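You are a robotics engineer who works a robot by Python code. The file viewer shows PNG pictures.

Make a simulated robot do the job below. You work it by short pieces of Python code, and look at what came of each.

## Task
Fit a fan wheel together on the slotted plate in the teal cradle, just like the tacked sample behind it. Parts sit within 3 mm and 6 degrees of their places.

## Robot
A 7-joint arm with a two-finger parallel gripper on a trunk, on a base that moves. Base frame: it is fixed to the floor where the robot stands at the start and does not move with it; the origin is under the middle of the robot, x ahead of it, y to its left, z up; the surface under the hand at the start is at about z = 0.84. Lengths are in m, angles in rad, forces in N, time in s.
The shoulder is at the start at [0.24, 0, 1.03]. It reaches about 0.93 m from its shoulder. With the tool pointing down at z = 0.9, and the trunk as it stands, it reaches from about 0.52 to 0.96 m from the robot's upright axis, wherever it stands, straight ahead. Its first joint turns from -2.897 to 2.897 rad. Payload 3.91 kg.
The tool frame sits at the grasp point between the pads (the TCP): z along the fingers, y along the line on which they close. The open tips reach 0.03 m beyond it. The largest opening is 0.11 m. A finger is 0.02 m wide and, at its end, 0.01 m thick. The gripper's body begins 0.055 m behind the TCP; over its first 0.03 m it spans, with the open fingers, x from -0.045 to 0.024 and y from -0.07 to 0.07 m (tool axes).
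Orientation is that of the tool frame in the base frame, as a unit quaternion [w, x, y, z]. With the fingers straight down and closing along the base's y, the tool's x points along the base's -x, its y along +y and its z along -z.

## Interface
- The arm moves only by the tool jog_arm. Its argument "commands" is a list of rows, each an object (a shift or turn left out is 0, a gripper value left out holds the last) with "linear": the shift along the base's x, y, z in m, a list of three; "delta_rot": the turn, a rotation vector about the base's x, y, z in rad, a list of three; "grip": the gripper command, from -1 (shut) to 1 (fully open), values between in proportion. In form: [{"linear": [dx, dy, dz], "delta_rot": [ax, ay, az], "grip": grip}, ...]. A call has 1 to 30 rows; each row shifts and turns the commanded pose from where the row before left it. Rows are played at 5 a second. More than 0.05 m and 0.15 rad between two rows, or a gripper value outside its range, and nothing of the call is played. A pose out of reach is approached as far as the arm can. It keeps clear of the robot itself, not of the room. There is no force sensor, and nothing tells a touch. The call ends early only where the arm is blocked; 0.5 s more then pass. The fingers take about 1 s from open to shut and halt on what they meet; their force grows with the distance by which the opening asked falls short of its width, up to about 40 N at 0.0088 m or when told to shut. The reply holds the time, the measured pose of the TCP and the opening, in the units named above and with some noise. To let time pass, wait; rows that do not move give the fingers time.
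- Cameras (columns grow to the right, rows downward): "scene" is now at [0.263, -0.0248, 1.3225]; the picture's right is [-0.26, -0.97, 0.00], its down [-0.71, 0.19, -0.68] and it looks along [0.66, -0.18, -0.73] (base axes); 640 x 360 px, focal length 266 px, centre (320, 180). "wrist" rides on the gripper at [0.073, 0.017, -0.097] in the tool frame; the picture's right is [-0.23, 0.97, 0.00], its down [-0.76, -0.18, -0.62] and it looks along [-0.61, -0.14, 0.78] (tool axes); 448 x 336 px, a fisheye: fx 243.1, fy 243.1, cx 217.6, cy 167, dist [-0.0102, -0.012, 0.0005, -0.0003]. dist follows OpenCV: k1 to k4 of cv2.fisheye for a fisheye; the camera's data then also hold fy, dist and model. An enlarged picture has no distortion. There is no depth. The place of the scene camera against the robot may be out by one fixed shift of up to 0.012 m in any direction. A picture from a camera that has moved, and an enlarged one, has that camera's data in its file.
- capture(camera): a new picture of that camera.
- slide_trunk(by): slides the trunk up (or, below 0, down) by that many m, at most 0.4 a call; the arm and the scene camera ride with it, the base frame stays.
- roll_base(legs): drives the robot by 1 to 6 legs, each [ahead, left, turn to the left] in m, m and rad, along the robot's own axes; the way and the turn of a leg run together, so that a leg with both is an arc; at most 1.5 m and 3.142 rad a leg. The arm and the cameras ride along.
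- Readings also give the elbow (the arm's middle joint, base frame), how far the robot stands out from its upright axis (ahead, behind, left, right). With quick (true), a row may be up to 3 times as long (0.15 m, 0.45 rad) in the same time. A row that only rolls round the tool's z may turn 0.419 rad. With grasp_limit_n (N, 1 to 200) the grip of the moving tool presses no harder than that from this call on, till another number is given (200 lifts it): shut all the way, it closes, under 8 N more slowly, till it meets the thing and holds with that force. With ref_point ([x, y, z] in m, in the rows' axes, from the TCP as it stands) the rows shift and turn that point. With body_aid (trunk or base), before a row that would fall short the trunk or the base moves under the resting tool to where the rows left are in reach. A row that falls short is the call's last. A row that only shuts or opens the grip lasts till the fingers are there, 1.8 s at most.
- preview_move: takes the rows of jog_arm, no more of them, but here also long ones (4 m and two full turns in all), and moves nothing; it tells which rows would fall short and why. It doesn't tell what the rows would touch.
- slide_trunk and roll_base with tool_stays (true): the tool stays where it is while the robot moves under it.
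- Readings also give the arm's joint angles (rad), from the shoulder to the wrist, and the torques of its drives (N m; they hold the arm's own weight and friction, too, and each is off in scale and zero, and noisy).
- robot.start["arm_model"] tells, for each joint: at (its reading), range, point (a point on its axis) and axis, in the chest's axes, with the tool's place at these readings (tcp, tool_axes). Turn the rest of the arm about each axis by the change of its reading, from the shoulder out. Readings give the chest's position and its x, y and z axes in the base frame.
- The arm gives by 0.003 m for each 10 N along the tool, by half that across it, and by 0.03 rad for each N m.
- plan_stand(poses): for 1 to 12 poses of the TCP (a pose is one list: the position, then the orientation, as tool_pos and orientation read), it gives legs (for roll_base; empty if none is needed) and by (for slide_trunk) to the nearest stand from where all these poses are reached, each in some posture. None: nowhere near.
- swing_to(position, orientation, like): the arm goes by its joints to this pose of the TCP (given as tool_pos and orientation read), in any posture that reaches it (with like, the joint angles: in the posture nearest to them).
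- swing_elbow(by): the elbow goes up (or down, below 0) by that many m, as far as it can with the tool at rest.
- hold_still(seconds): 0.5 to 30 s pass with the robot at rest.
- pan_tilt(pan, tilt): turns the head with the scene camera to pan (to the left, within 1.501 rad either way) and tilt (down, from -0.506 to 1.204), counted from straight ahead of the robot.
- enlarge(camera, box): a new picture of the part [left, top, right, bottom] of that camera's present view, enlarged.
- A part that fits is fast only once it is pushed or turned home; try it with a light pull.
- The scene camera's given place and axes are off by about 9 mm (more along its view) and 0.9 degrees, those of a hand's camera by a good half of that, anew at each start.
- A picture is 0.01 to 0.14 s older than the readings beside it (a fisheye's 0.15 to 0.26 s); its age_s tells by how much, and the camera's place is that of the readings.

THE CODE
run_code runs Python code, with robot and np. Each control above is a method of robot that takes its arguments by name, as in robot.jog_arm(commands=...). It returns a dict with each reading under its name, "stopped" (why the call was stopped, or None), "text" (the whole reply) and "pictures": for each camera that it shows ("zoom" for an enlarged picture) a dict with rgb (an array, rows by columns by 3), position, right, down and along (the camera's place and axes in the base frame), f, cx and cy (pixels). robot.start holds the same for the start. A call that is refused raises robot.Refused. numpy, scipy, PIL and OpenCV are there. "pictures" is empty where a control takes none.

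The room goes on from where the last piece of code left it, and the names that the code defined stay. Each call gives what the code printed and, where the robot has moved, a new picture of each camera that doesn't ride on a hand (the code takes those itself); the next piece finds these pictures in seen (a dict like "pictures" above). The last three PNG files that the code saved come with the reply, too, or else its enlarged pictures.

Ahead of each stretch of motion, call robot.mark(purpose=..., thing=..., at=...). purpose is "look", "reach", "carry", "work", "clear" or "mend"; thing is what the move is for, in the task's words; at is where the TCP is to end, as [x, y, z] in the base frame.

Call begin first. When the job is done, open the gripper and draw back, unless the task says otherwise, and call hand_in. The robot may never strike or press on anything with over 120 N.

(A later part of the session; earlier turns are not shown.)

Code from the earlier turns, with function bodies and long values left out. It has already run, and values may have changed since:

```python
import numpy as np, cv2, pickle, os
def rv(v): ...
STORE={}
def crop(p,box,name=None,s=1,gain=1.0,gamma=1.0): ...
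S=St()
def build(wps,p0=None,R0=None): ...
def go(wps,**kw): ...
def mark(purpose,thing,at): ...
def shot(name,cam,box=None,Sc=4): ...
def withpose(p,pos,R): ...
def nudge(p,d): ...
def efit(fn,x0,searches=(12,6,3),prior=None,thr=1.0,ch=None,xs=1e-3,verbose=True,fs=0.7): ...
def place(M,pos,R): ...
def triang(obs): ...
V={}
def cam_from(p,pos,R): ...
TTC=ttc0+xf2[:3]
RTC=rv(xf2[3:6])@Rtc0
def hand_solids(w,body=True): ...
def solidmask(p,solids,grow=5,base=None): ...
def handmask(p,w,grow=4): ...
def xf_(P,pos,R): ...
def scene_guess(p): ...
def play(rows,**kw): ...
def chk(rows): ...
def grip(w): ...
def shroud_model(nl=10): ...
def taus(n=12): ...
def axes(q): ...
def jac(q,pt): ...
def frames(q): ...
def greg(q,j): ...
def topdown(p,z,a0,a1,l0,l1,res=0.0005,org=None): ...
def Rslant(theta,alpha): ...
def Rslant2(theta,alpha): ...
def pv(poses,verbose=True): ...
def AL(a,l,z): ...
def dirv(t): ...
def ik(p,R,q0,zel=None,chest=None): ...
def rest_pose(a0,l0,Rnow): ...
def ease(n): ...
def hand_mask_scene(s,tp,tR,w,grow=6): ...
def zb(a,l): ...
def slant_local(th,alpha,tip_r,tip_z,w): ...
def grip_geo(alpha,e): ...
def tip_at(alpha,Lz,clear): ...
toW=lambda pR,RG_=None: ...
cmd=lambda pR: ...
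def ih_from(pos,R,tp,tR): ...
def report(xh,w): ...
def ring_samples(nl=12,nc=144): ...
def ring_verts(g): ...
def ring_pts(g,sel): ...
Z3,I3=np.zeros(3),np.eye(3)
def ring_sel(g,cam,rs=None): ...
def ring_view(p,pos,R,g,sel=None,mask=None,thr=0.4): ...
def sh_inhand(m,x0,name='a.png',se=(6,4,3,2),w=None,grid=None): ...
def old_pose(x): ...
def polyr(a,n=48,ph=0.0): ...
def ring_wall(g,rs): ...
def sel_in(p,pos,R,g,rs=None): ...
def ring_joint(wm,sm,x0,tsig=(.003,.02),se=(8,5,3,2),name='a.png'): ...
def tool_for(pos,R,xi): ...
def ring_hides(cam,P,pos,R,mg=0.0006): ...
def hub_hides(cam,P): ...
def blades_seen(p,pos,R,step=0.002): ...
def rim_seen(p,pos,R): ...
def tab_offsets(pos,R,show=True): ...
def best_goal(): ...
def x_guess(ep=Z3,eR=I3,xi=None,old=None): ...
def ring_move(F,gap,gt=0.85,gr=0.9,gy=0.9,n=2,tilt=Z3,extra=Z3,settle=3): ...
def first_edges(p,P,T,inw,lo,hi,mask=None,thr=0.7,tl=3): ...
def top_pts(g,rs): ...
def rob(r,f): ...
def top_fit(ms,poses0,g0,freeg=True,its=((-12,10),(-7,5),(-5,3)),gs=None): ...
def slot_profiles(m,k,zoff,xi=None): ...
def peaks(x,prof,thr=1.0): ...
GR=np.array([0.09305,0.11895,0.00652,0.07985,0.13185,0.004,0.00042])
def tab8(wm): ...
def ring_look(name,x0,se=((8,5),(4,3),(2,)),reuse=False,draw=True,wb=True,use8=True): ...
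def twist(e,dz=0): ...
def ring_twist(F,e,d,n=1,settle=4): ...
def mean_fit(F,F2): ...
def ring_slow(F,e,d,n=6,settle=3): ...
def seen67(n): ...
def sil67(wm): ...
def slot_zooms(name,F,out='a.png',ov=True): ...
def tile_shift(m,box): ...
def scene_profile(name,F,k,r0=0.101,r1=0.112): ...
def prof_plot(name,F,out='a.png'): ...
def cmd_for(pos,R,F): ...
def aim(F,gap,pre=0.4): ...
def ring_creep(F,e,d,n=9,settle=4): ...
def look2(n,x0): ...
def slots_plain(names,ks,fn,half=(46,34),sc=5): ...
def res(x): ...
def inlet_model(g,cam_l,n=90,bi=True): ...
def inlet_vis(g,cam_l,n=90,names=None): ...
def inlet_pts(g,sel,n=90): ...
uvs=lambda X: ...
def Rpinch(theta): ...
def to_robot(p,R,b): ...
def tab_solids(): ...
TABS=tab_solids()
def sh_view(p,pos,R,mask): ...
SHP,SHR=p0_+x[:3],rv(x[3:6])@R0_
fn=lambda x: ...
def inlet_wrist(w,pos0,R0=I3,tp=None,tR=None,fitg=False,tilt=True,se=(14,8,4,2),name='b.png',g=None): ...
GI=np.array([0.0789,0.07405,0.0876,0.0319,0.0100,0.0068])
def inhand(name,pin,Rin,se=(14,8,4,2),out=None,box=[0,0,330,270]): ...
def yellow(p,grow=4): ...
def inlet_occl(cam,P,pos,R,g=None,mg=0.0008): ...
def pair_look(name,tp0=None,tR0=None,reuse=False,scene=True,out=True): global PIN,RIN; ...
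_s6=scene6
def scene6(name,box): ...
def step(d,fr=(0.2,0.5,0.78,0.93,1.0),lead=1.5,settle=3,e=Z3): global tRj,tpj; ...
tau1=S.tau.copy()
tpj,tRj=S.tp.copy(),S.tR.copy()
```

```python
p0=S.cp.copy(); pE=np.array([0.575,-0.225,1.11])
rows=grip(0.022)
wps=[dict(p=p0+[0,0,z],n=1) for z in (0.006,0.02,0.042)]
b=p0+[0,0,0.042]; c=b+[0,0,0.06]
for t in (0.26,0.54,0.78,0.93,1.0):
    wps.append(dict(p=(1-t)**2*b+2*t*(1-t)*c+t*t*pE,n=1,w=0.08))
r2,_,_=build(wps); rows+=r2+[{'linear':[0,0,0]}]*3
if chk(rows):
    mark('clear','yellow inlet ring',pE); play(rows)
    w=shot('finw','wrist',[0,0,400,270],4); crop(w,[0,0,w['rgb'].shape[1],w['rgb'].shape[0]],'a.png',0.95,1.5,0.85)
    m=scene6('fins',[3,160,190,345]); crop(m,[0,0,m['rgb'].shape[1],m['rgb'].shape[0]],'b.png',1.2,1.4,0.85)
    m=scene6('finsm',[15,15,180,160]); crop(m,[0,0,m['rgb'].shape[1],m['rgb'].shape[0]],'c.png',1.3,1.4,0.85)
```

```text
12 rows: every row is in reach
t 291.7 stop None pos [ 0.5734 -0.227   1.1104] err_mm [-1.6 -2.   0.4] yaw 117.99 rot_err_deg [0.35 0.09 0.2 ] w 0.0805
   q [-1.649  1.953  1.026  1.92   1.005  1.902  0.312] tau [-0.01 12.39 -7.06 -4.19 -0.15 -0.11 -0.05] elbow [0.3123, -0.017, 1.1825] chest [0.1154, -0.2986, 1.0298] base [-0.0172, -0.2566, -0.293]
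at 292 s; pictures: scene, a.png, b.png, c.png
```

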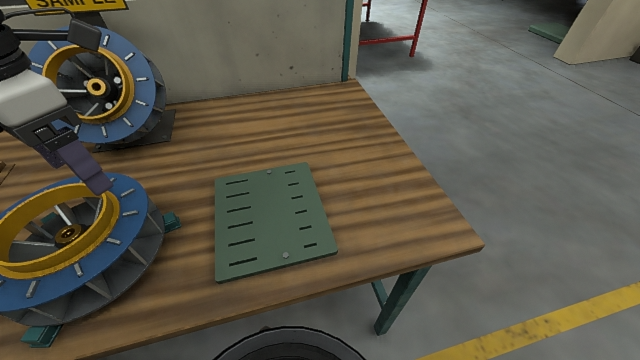

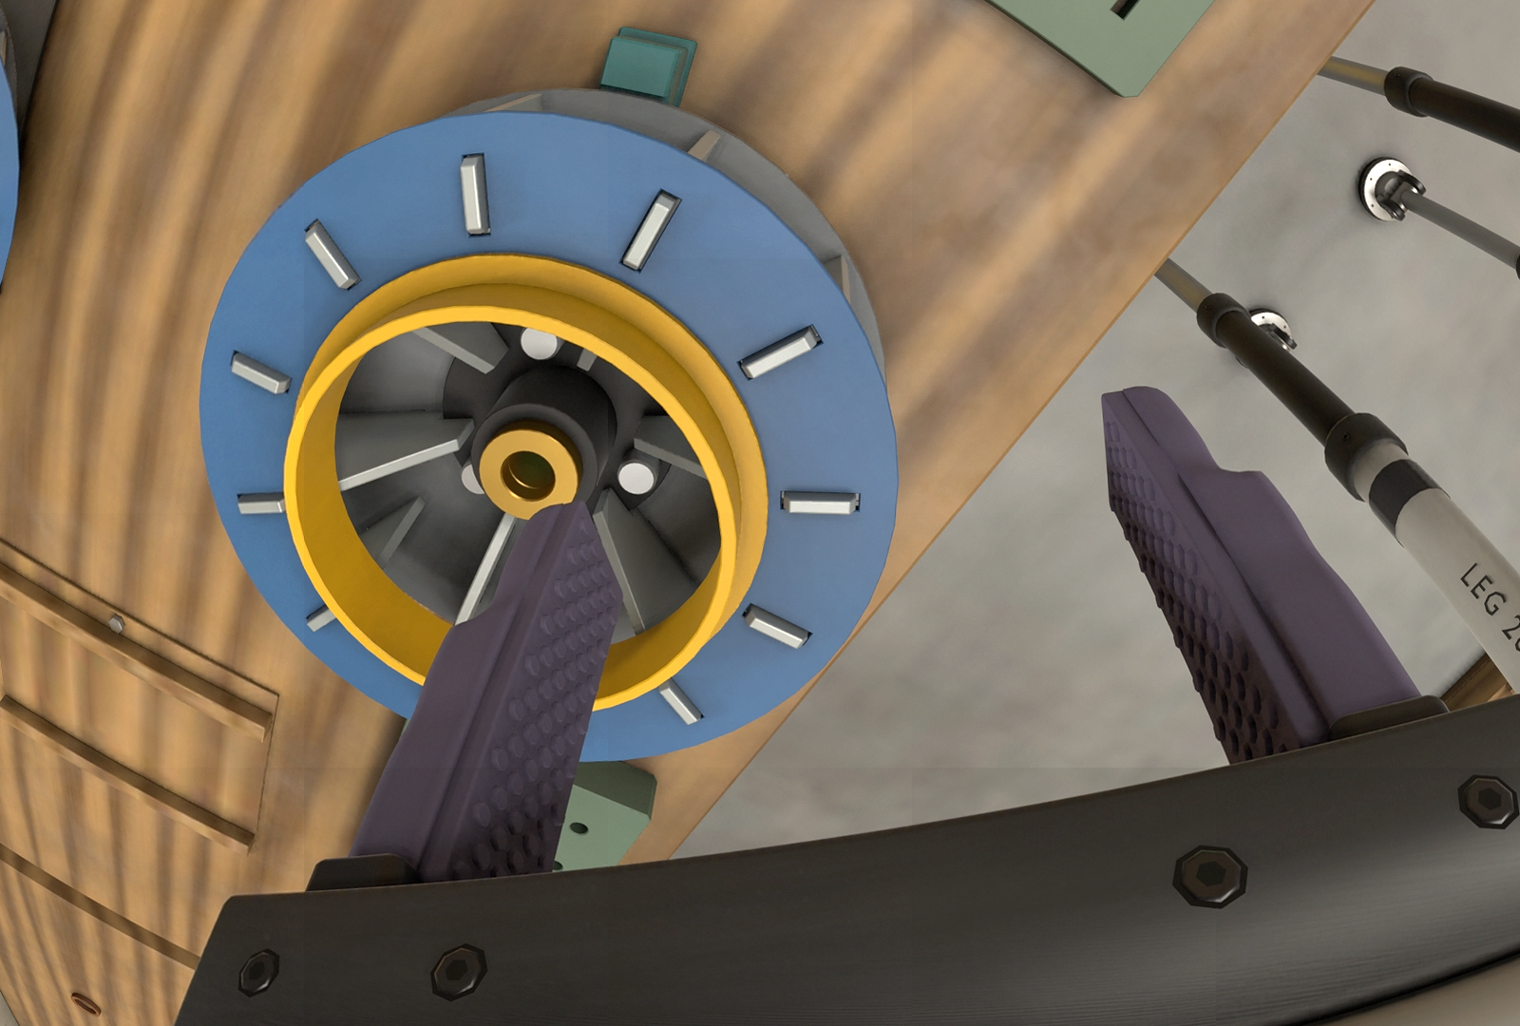

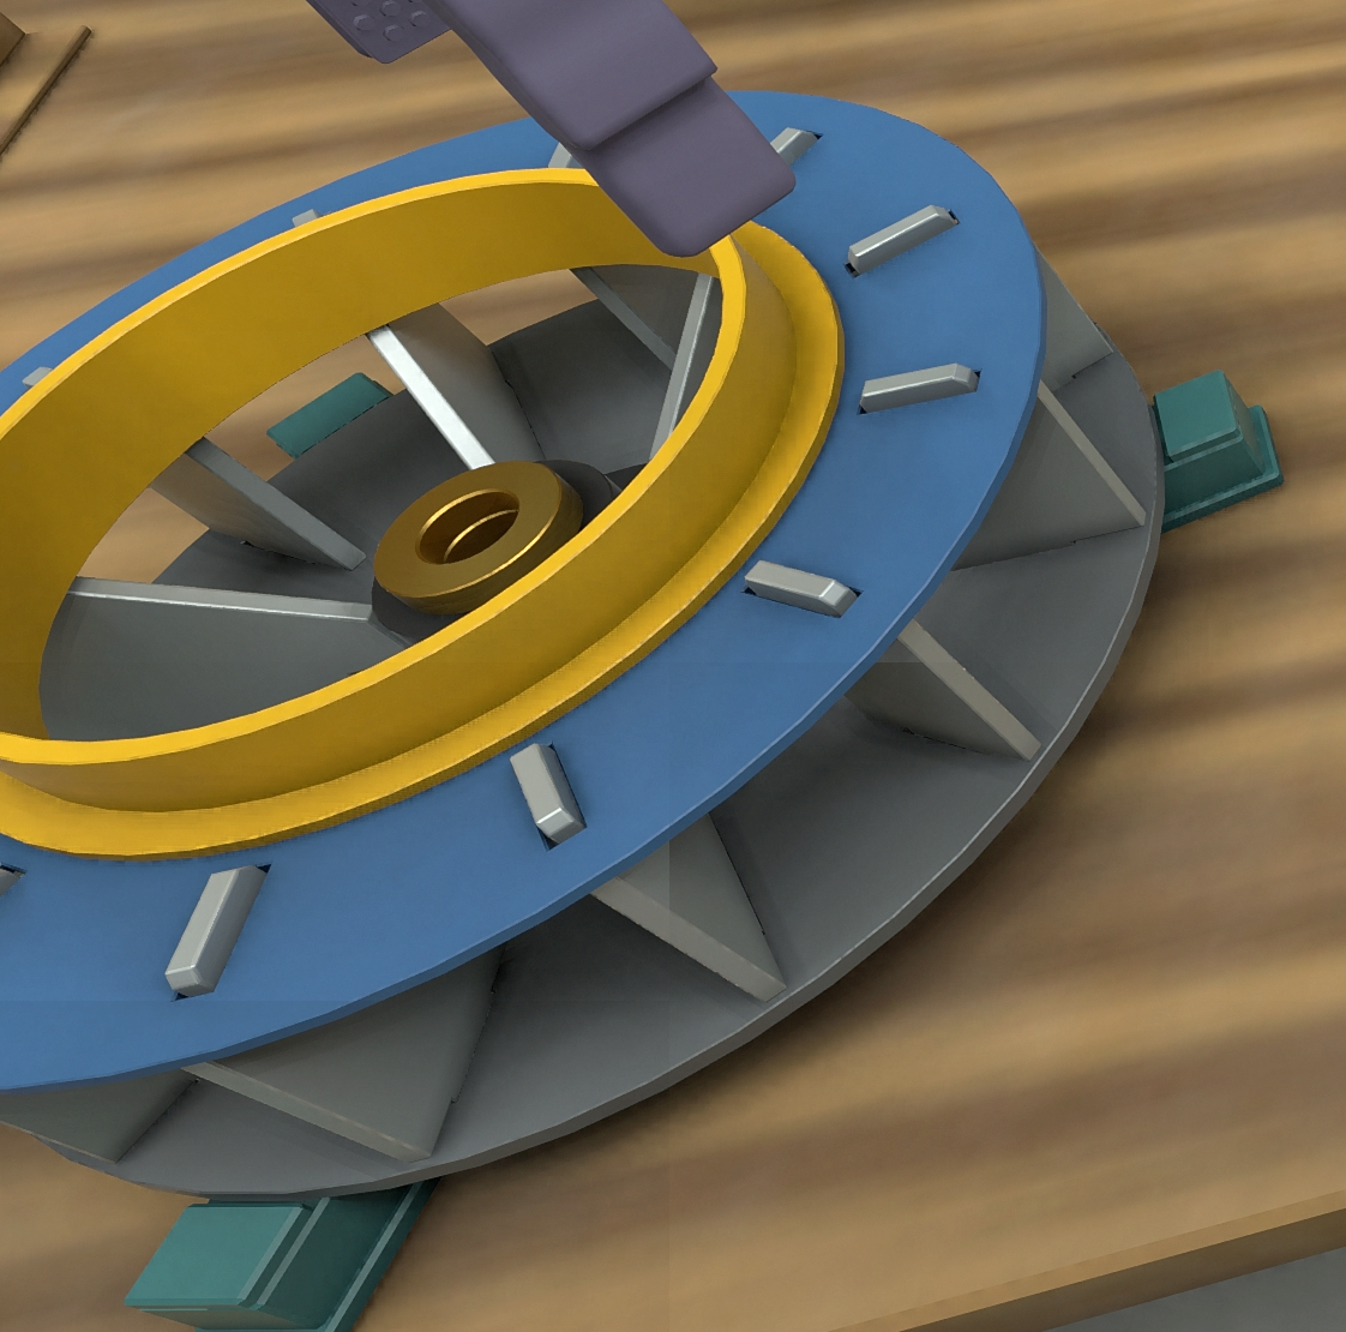

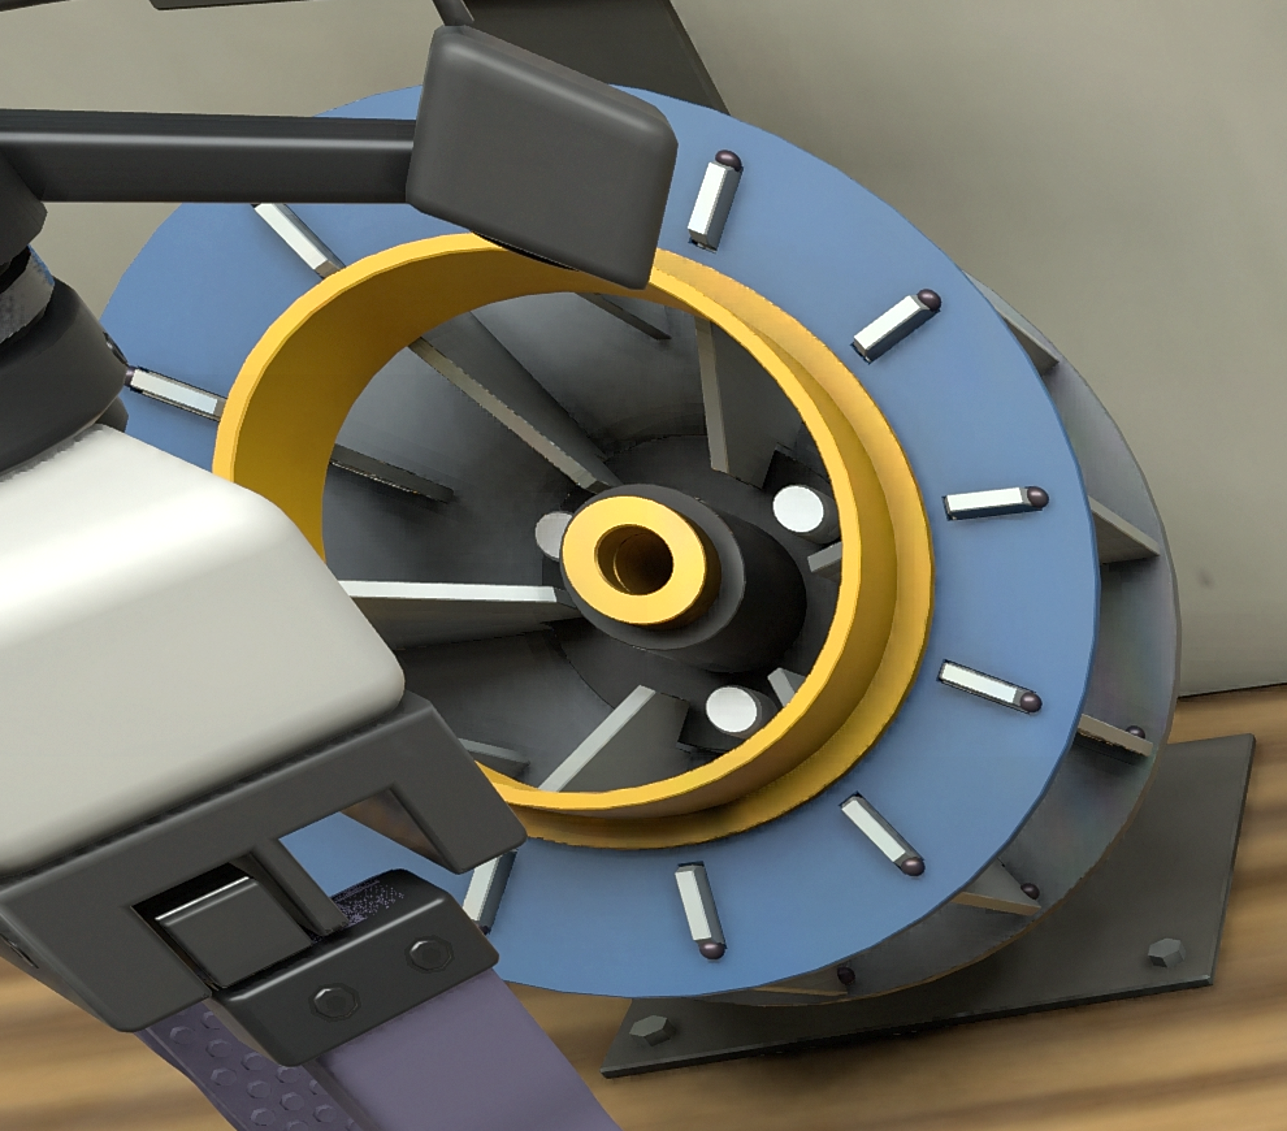

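```python
def cam_on_shroud(p,pos,R,mask,se=((25,14,8),(5,3,2)),ps=.01,pr=.03,ipose=None):
    x=np.zeros(6)
    for s_ in se:
        q=nudge(p,x); sel=sel_in(q,pos,R,GR); P=place(ring_pts(GR,sel),pos,R)[0]; k=~inlet_occl(q['position'],P,pos-R[:,2]*0.0068,R,mg=0.002); sel=(sel[0][k],sel[1][k])
        def fn(x):
            v=ring_view(nudge(p,x),pos,R,GR,sel,mask); v[4]['ch']=(-0.6,0.1,1.0); return [v]
        x=efit(fn,x,s_,prior=lambda x:x/np.r_[[ps]*3,[pr]*3],verbose=s_[-1]==2)
    return nudge(p,x)
def report(views,pos,R,pins_ang):
    i0=pos-R[:,2]*0.0068; sels=[inlet_vis(GI,R.T@(v['position']-i0),120) for v in views]
    f=lambda x:[(v,)+place(inlet_pts(GI,s_,120),i0+R@x[:3],R@rv(np.r_[x[3:5],0]))+(dict(ch=(0.6,0.6,-0.4),thr=0.6),) for v,s_ in zip(views,sels)]
    x=efit(f,np.zeros(5),(8,4,2)); print(' inlet offset from seat mm',(x[:3]*1e3).round(2),'tilt',np.degrees(x[3:]).round(2))
    return [o[1] for o in f(x)]
wq=cam_from(STORE['finw'],S.pos,S.R); wq['mask']=handmask(withpose(wq,TTC,RTC),S.w,8); wq=cam_on_shroud(wq,SHP,SHR,wq['mask']&solidmask(wq,TABS,5))
sq=scene_guess(STORE['fins']); sq['mask']=solidmask(sq,[xf_(P,S.pos,S.R) for P in hand_solids(S.w)],8); sq=cam_on_shroud(sq,SHP,SHR,sq['mask']&solidmask(sq,TABS,4),ps=.002,pr=.004)
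print('mine'); Pm=report([wq,sq],SHP,SHR,None)
# bush top by triangulation on both wheels
X,e=triang([(wq,(528/0.95,474/0.95)),(sq,(468/1.2,527/1.2))]); print(' bush top',(SHR.T@(X-SHP)*1e3).round(1),np.round(e,4))
s1=scene_guess(STORE['smp2']); s2=scene_guess(STORE['finsm']); k=1500/660
tabs=[((1040,497),(1325,743)),((929,299),(1256,431)),((729,160),(1045,195)),((1030,702),(1233,1045)),((912,866),(1013,1262)),((712,950),(725,1335))]
Q=np.array([triang([(s2,np.array(a)/1.3),(s1,np.array(b)/k)])[0] for a,b in tabs]); c=Q.mean(0); n=np.linalg.svd(Q-c)[2][2]; n*=-np.sign(n[0])
Xb=triang([(s2,np.array((633,560))/1.3),(s1,np.array((739,762))/k)])[0]
print('sample: normal',n,'bush top below tack centres',((Xb-c)@n*1e3).round(1))
for a,b in (((798,509),(901,720)),((731,709),(739,1001))):
    X=triang([(s2,np.array(a)/1.3),(s1,np.array(b)/k)])[0]; print('  pin head below bush top',((X-Xb)@n*1e3).round(1))
Xb=triang([(V['shdw'],np.array((763,343))/0.85),(V['shd'],np.array((697,472))/1.5)])[0]; print('mine: bush top vs shroud top',((Xb-SHP)*1e3).round(1))
for a,b in (((715,195),(834,520)),((684,386),(571,514))):
    X,e=triang([(V['shdw'],np.array(a)/0.85),(V['shd'],np.array(b)/1.5)]); print('  pin head below bush top',((X-Xb)[2]*1e3).round(1),np.round(e,4))
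z=robot.enlarge(camera='wrist',box=[0,235,60,290])['pictures']['zoom']; crop(z,[0,0,z['rgb'].shape[1],z['rgb'].shape[0]],'a.png',1.5,1.6,0.85)
for nm in ('s0','s1'):
    m=STORE[nm]; print(m['rgb'].shape)
crop(STORE['s0'],[0,0,STORE['s0']['rgb'].shape[1],STORE['s0']['rgb'].shape[0]],'b.png',1500/STORE['s0']['rgb'].shape[1],1.3,0.9)
crop(STORE['s1'],[0,0,STORE['s1']['rgb'].shape[1],STORE['s1']['rgb'].shape[0]],'c.png',1500/STORE['s1']['rgb'].shape[1],1.3,0.9)
```

```text
fit n [126] of [434] med px [0.1]
fit n [105] of [296] med px [0.07]
mine
fit n [383, 367] of [464, 474] med px [0.5, 0.46]
 inlet offset from seat mm [ 0.9  -0.28  0.76] tilt [-0.05  0.21]
 bush top [  0.5  -0.2 -15.7] [0.0004 0.0004]
sample: normal [-0.731   0.2233  0.6448] bush top below tack centres -15.3
  pin head below bush top -33.1
  pin head below bush top -33.5
mine: bush top vs shroud top [ -0.4  -0.2 -14.6]
  pin head below bush top -33.8 [0.0002 0.0002]
  pin head below bush top -35.0 [0.0006 0.0006]
(1350, 2700, 3)
(850, 2300, 3)
at 292 s; pictures: a.png, b.png, c.png
```

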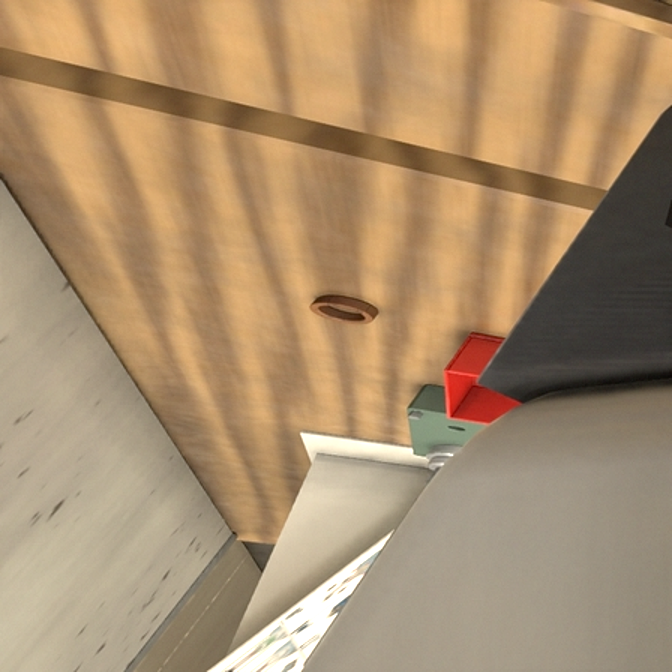

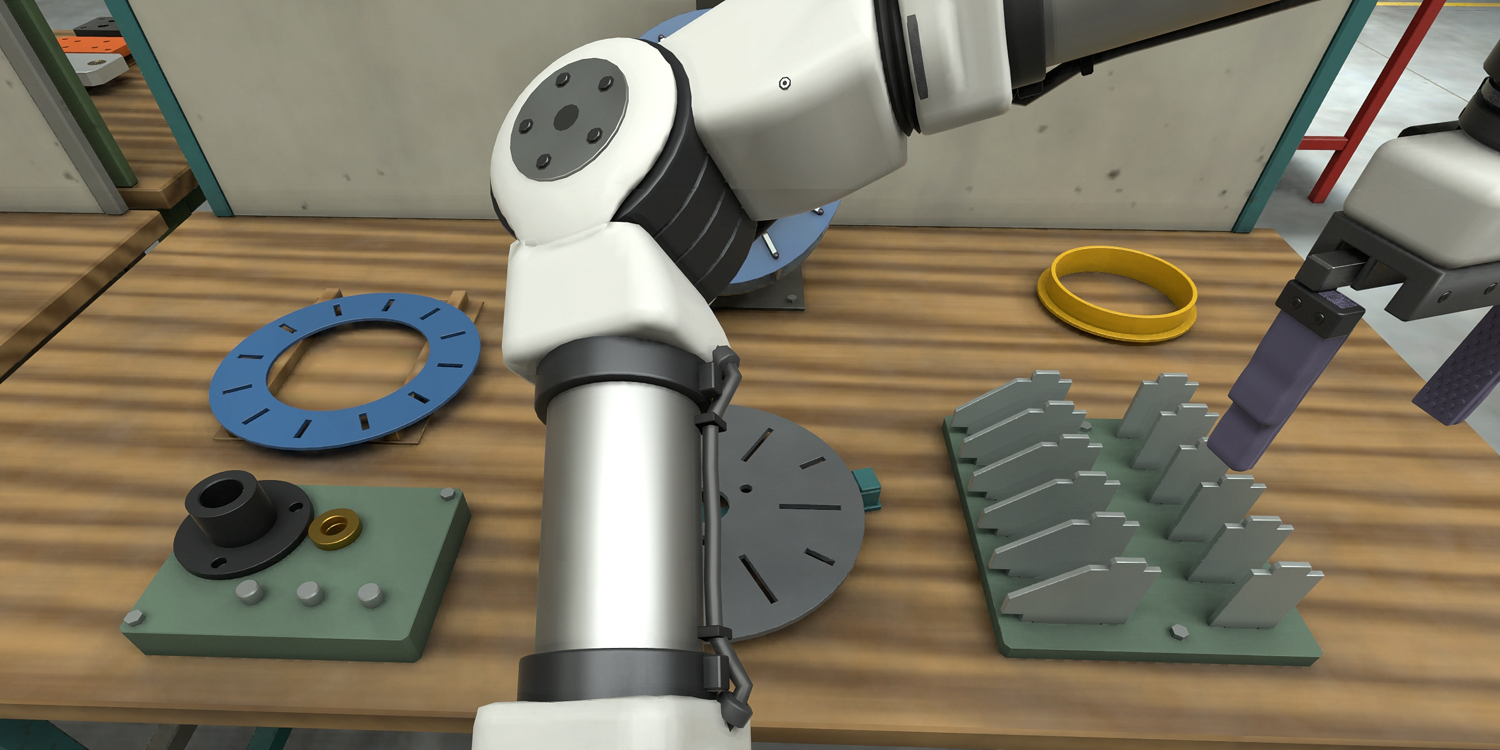

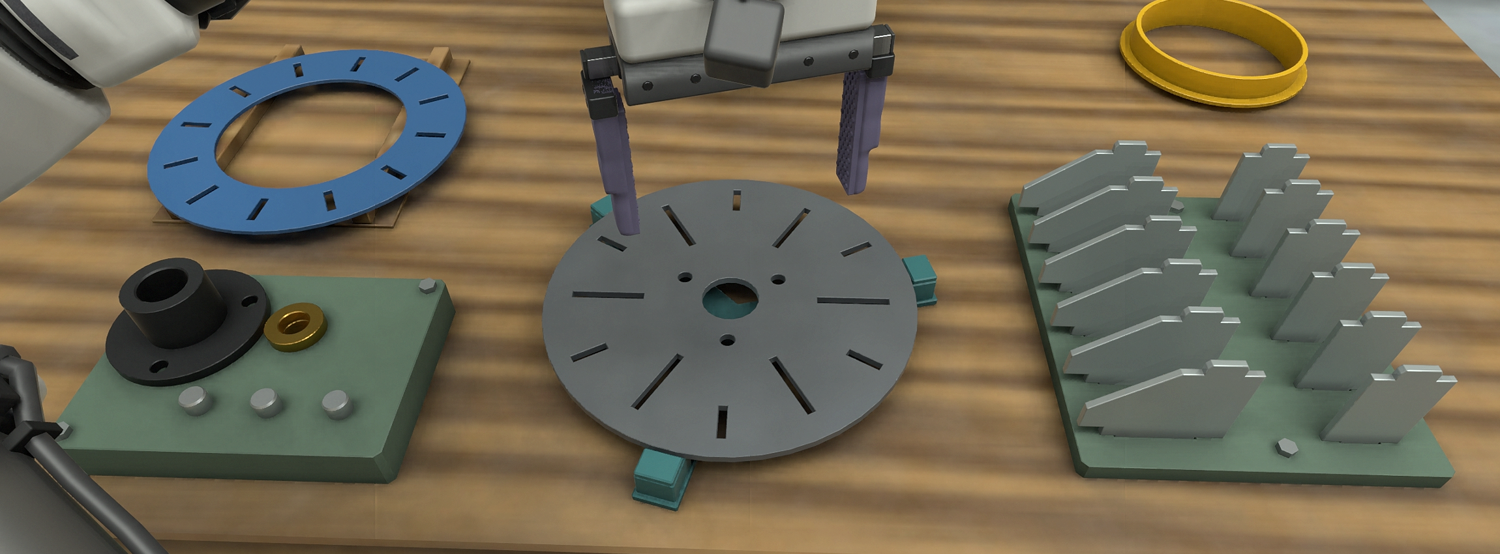

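Request:
hand_in()

```text
Handed in.
```

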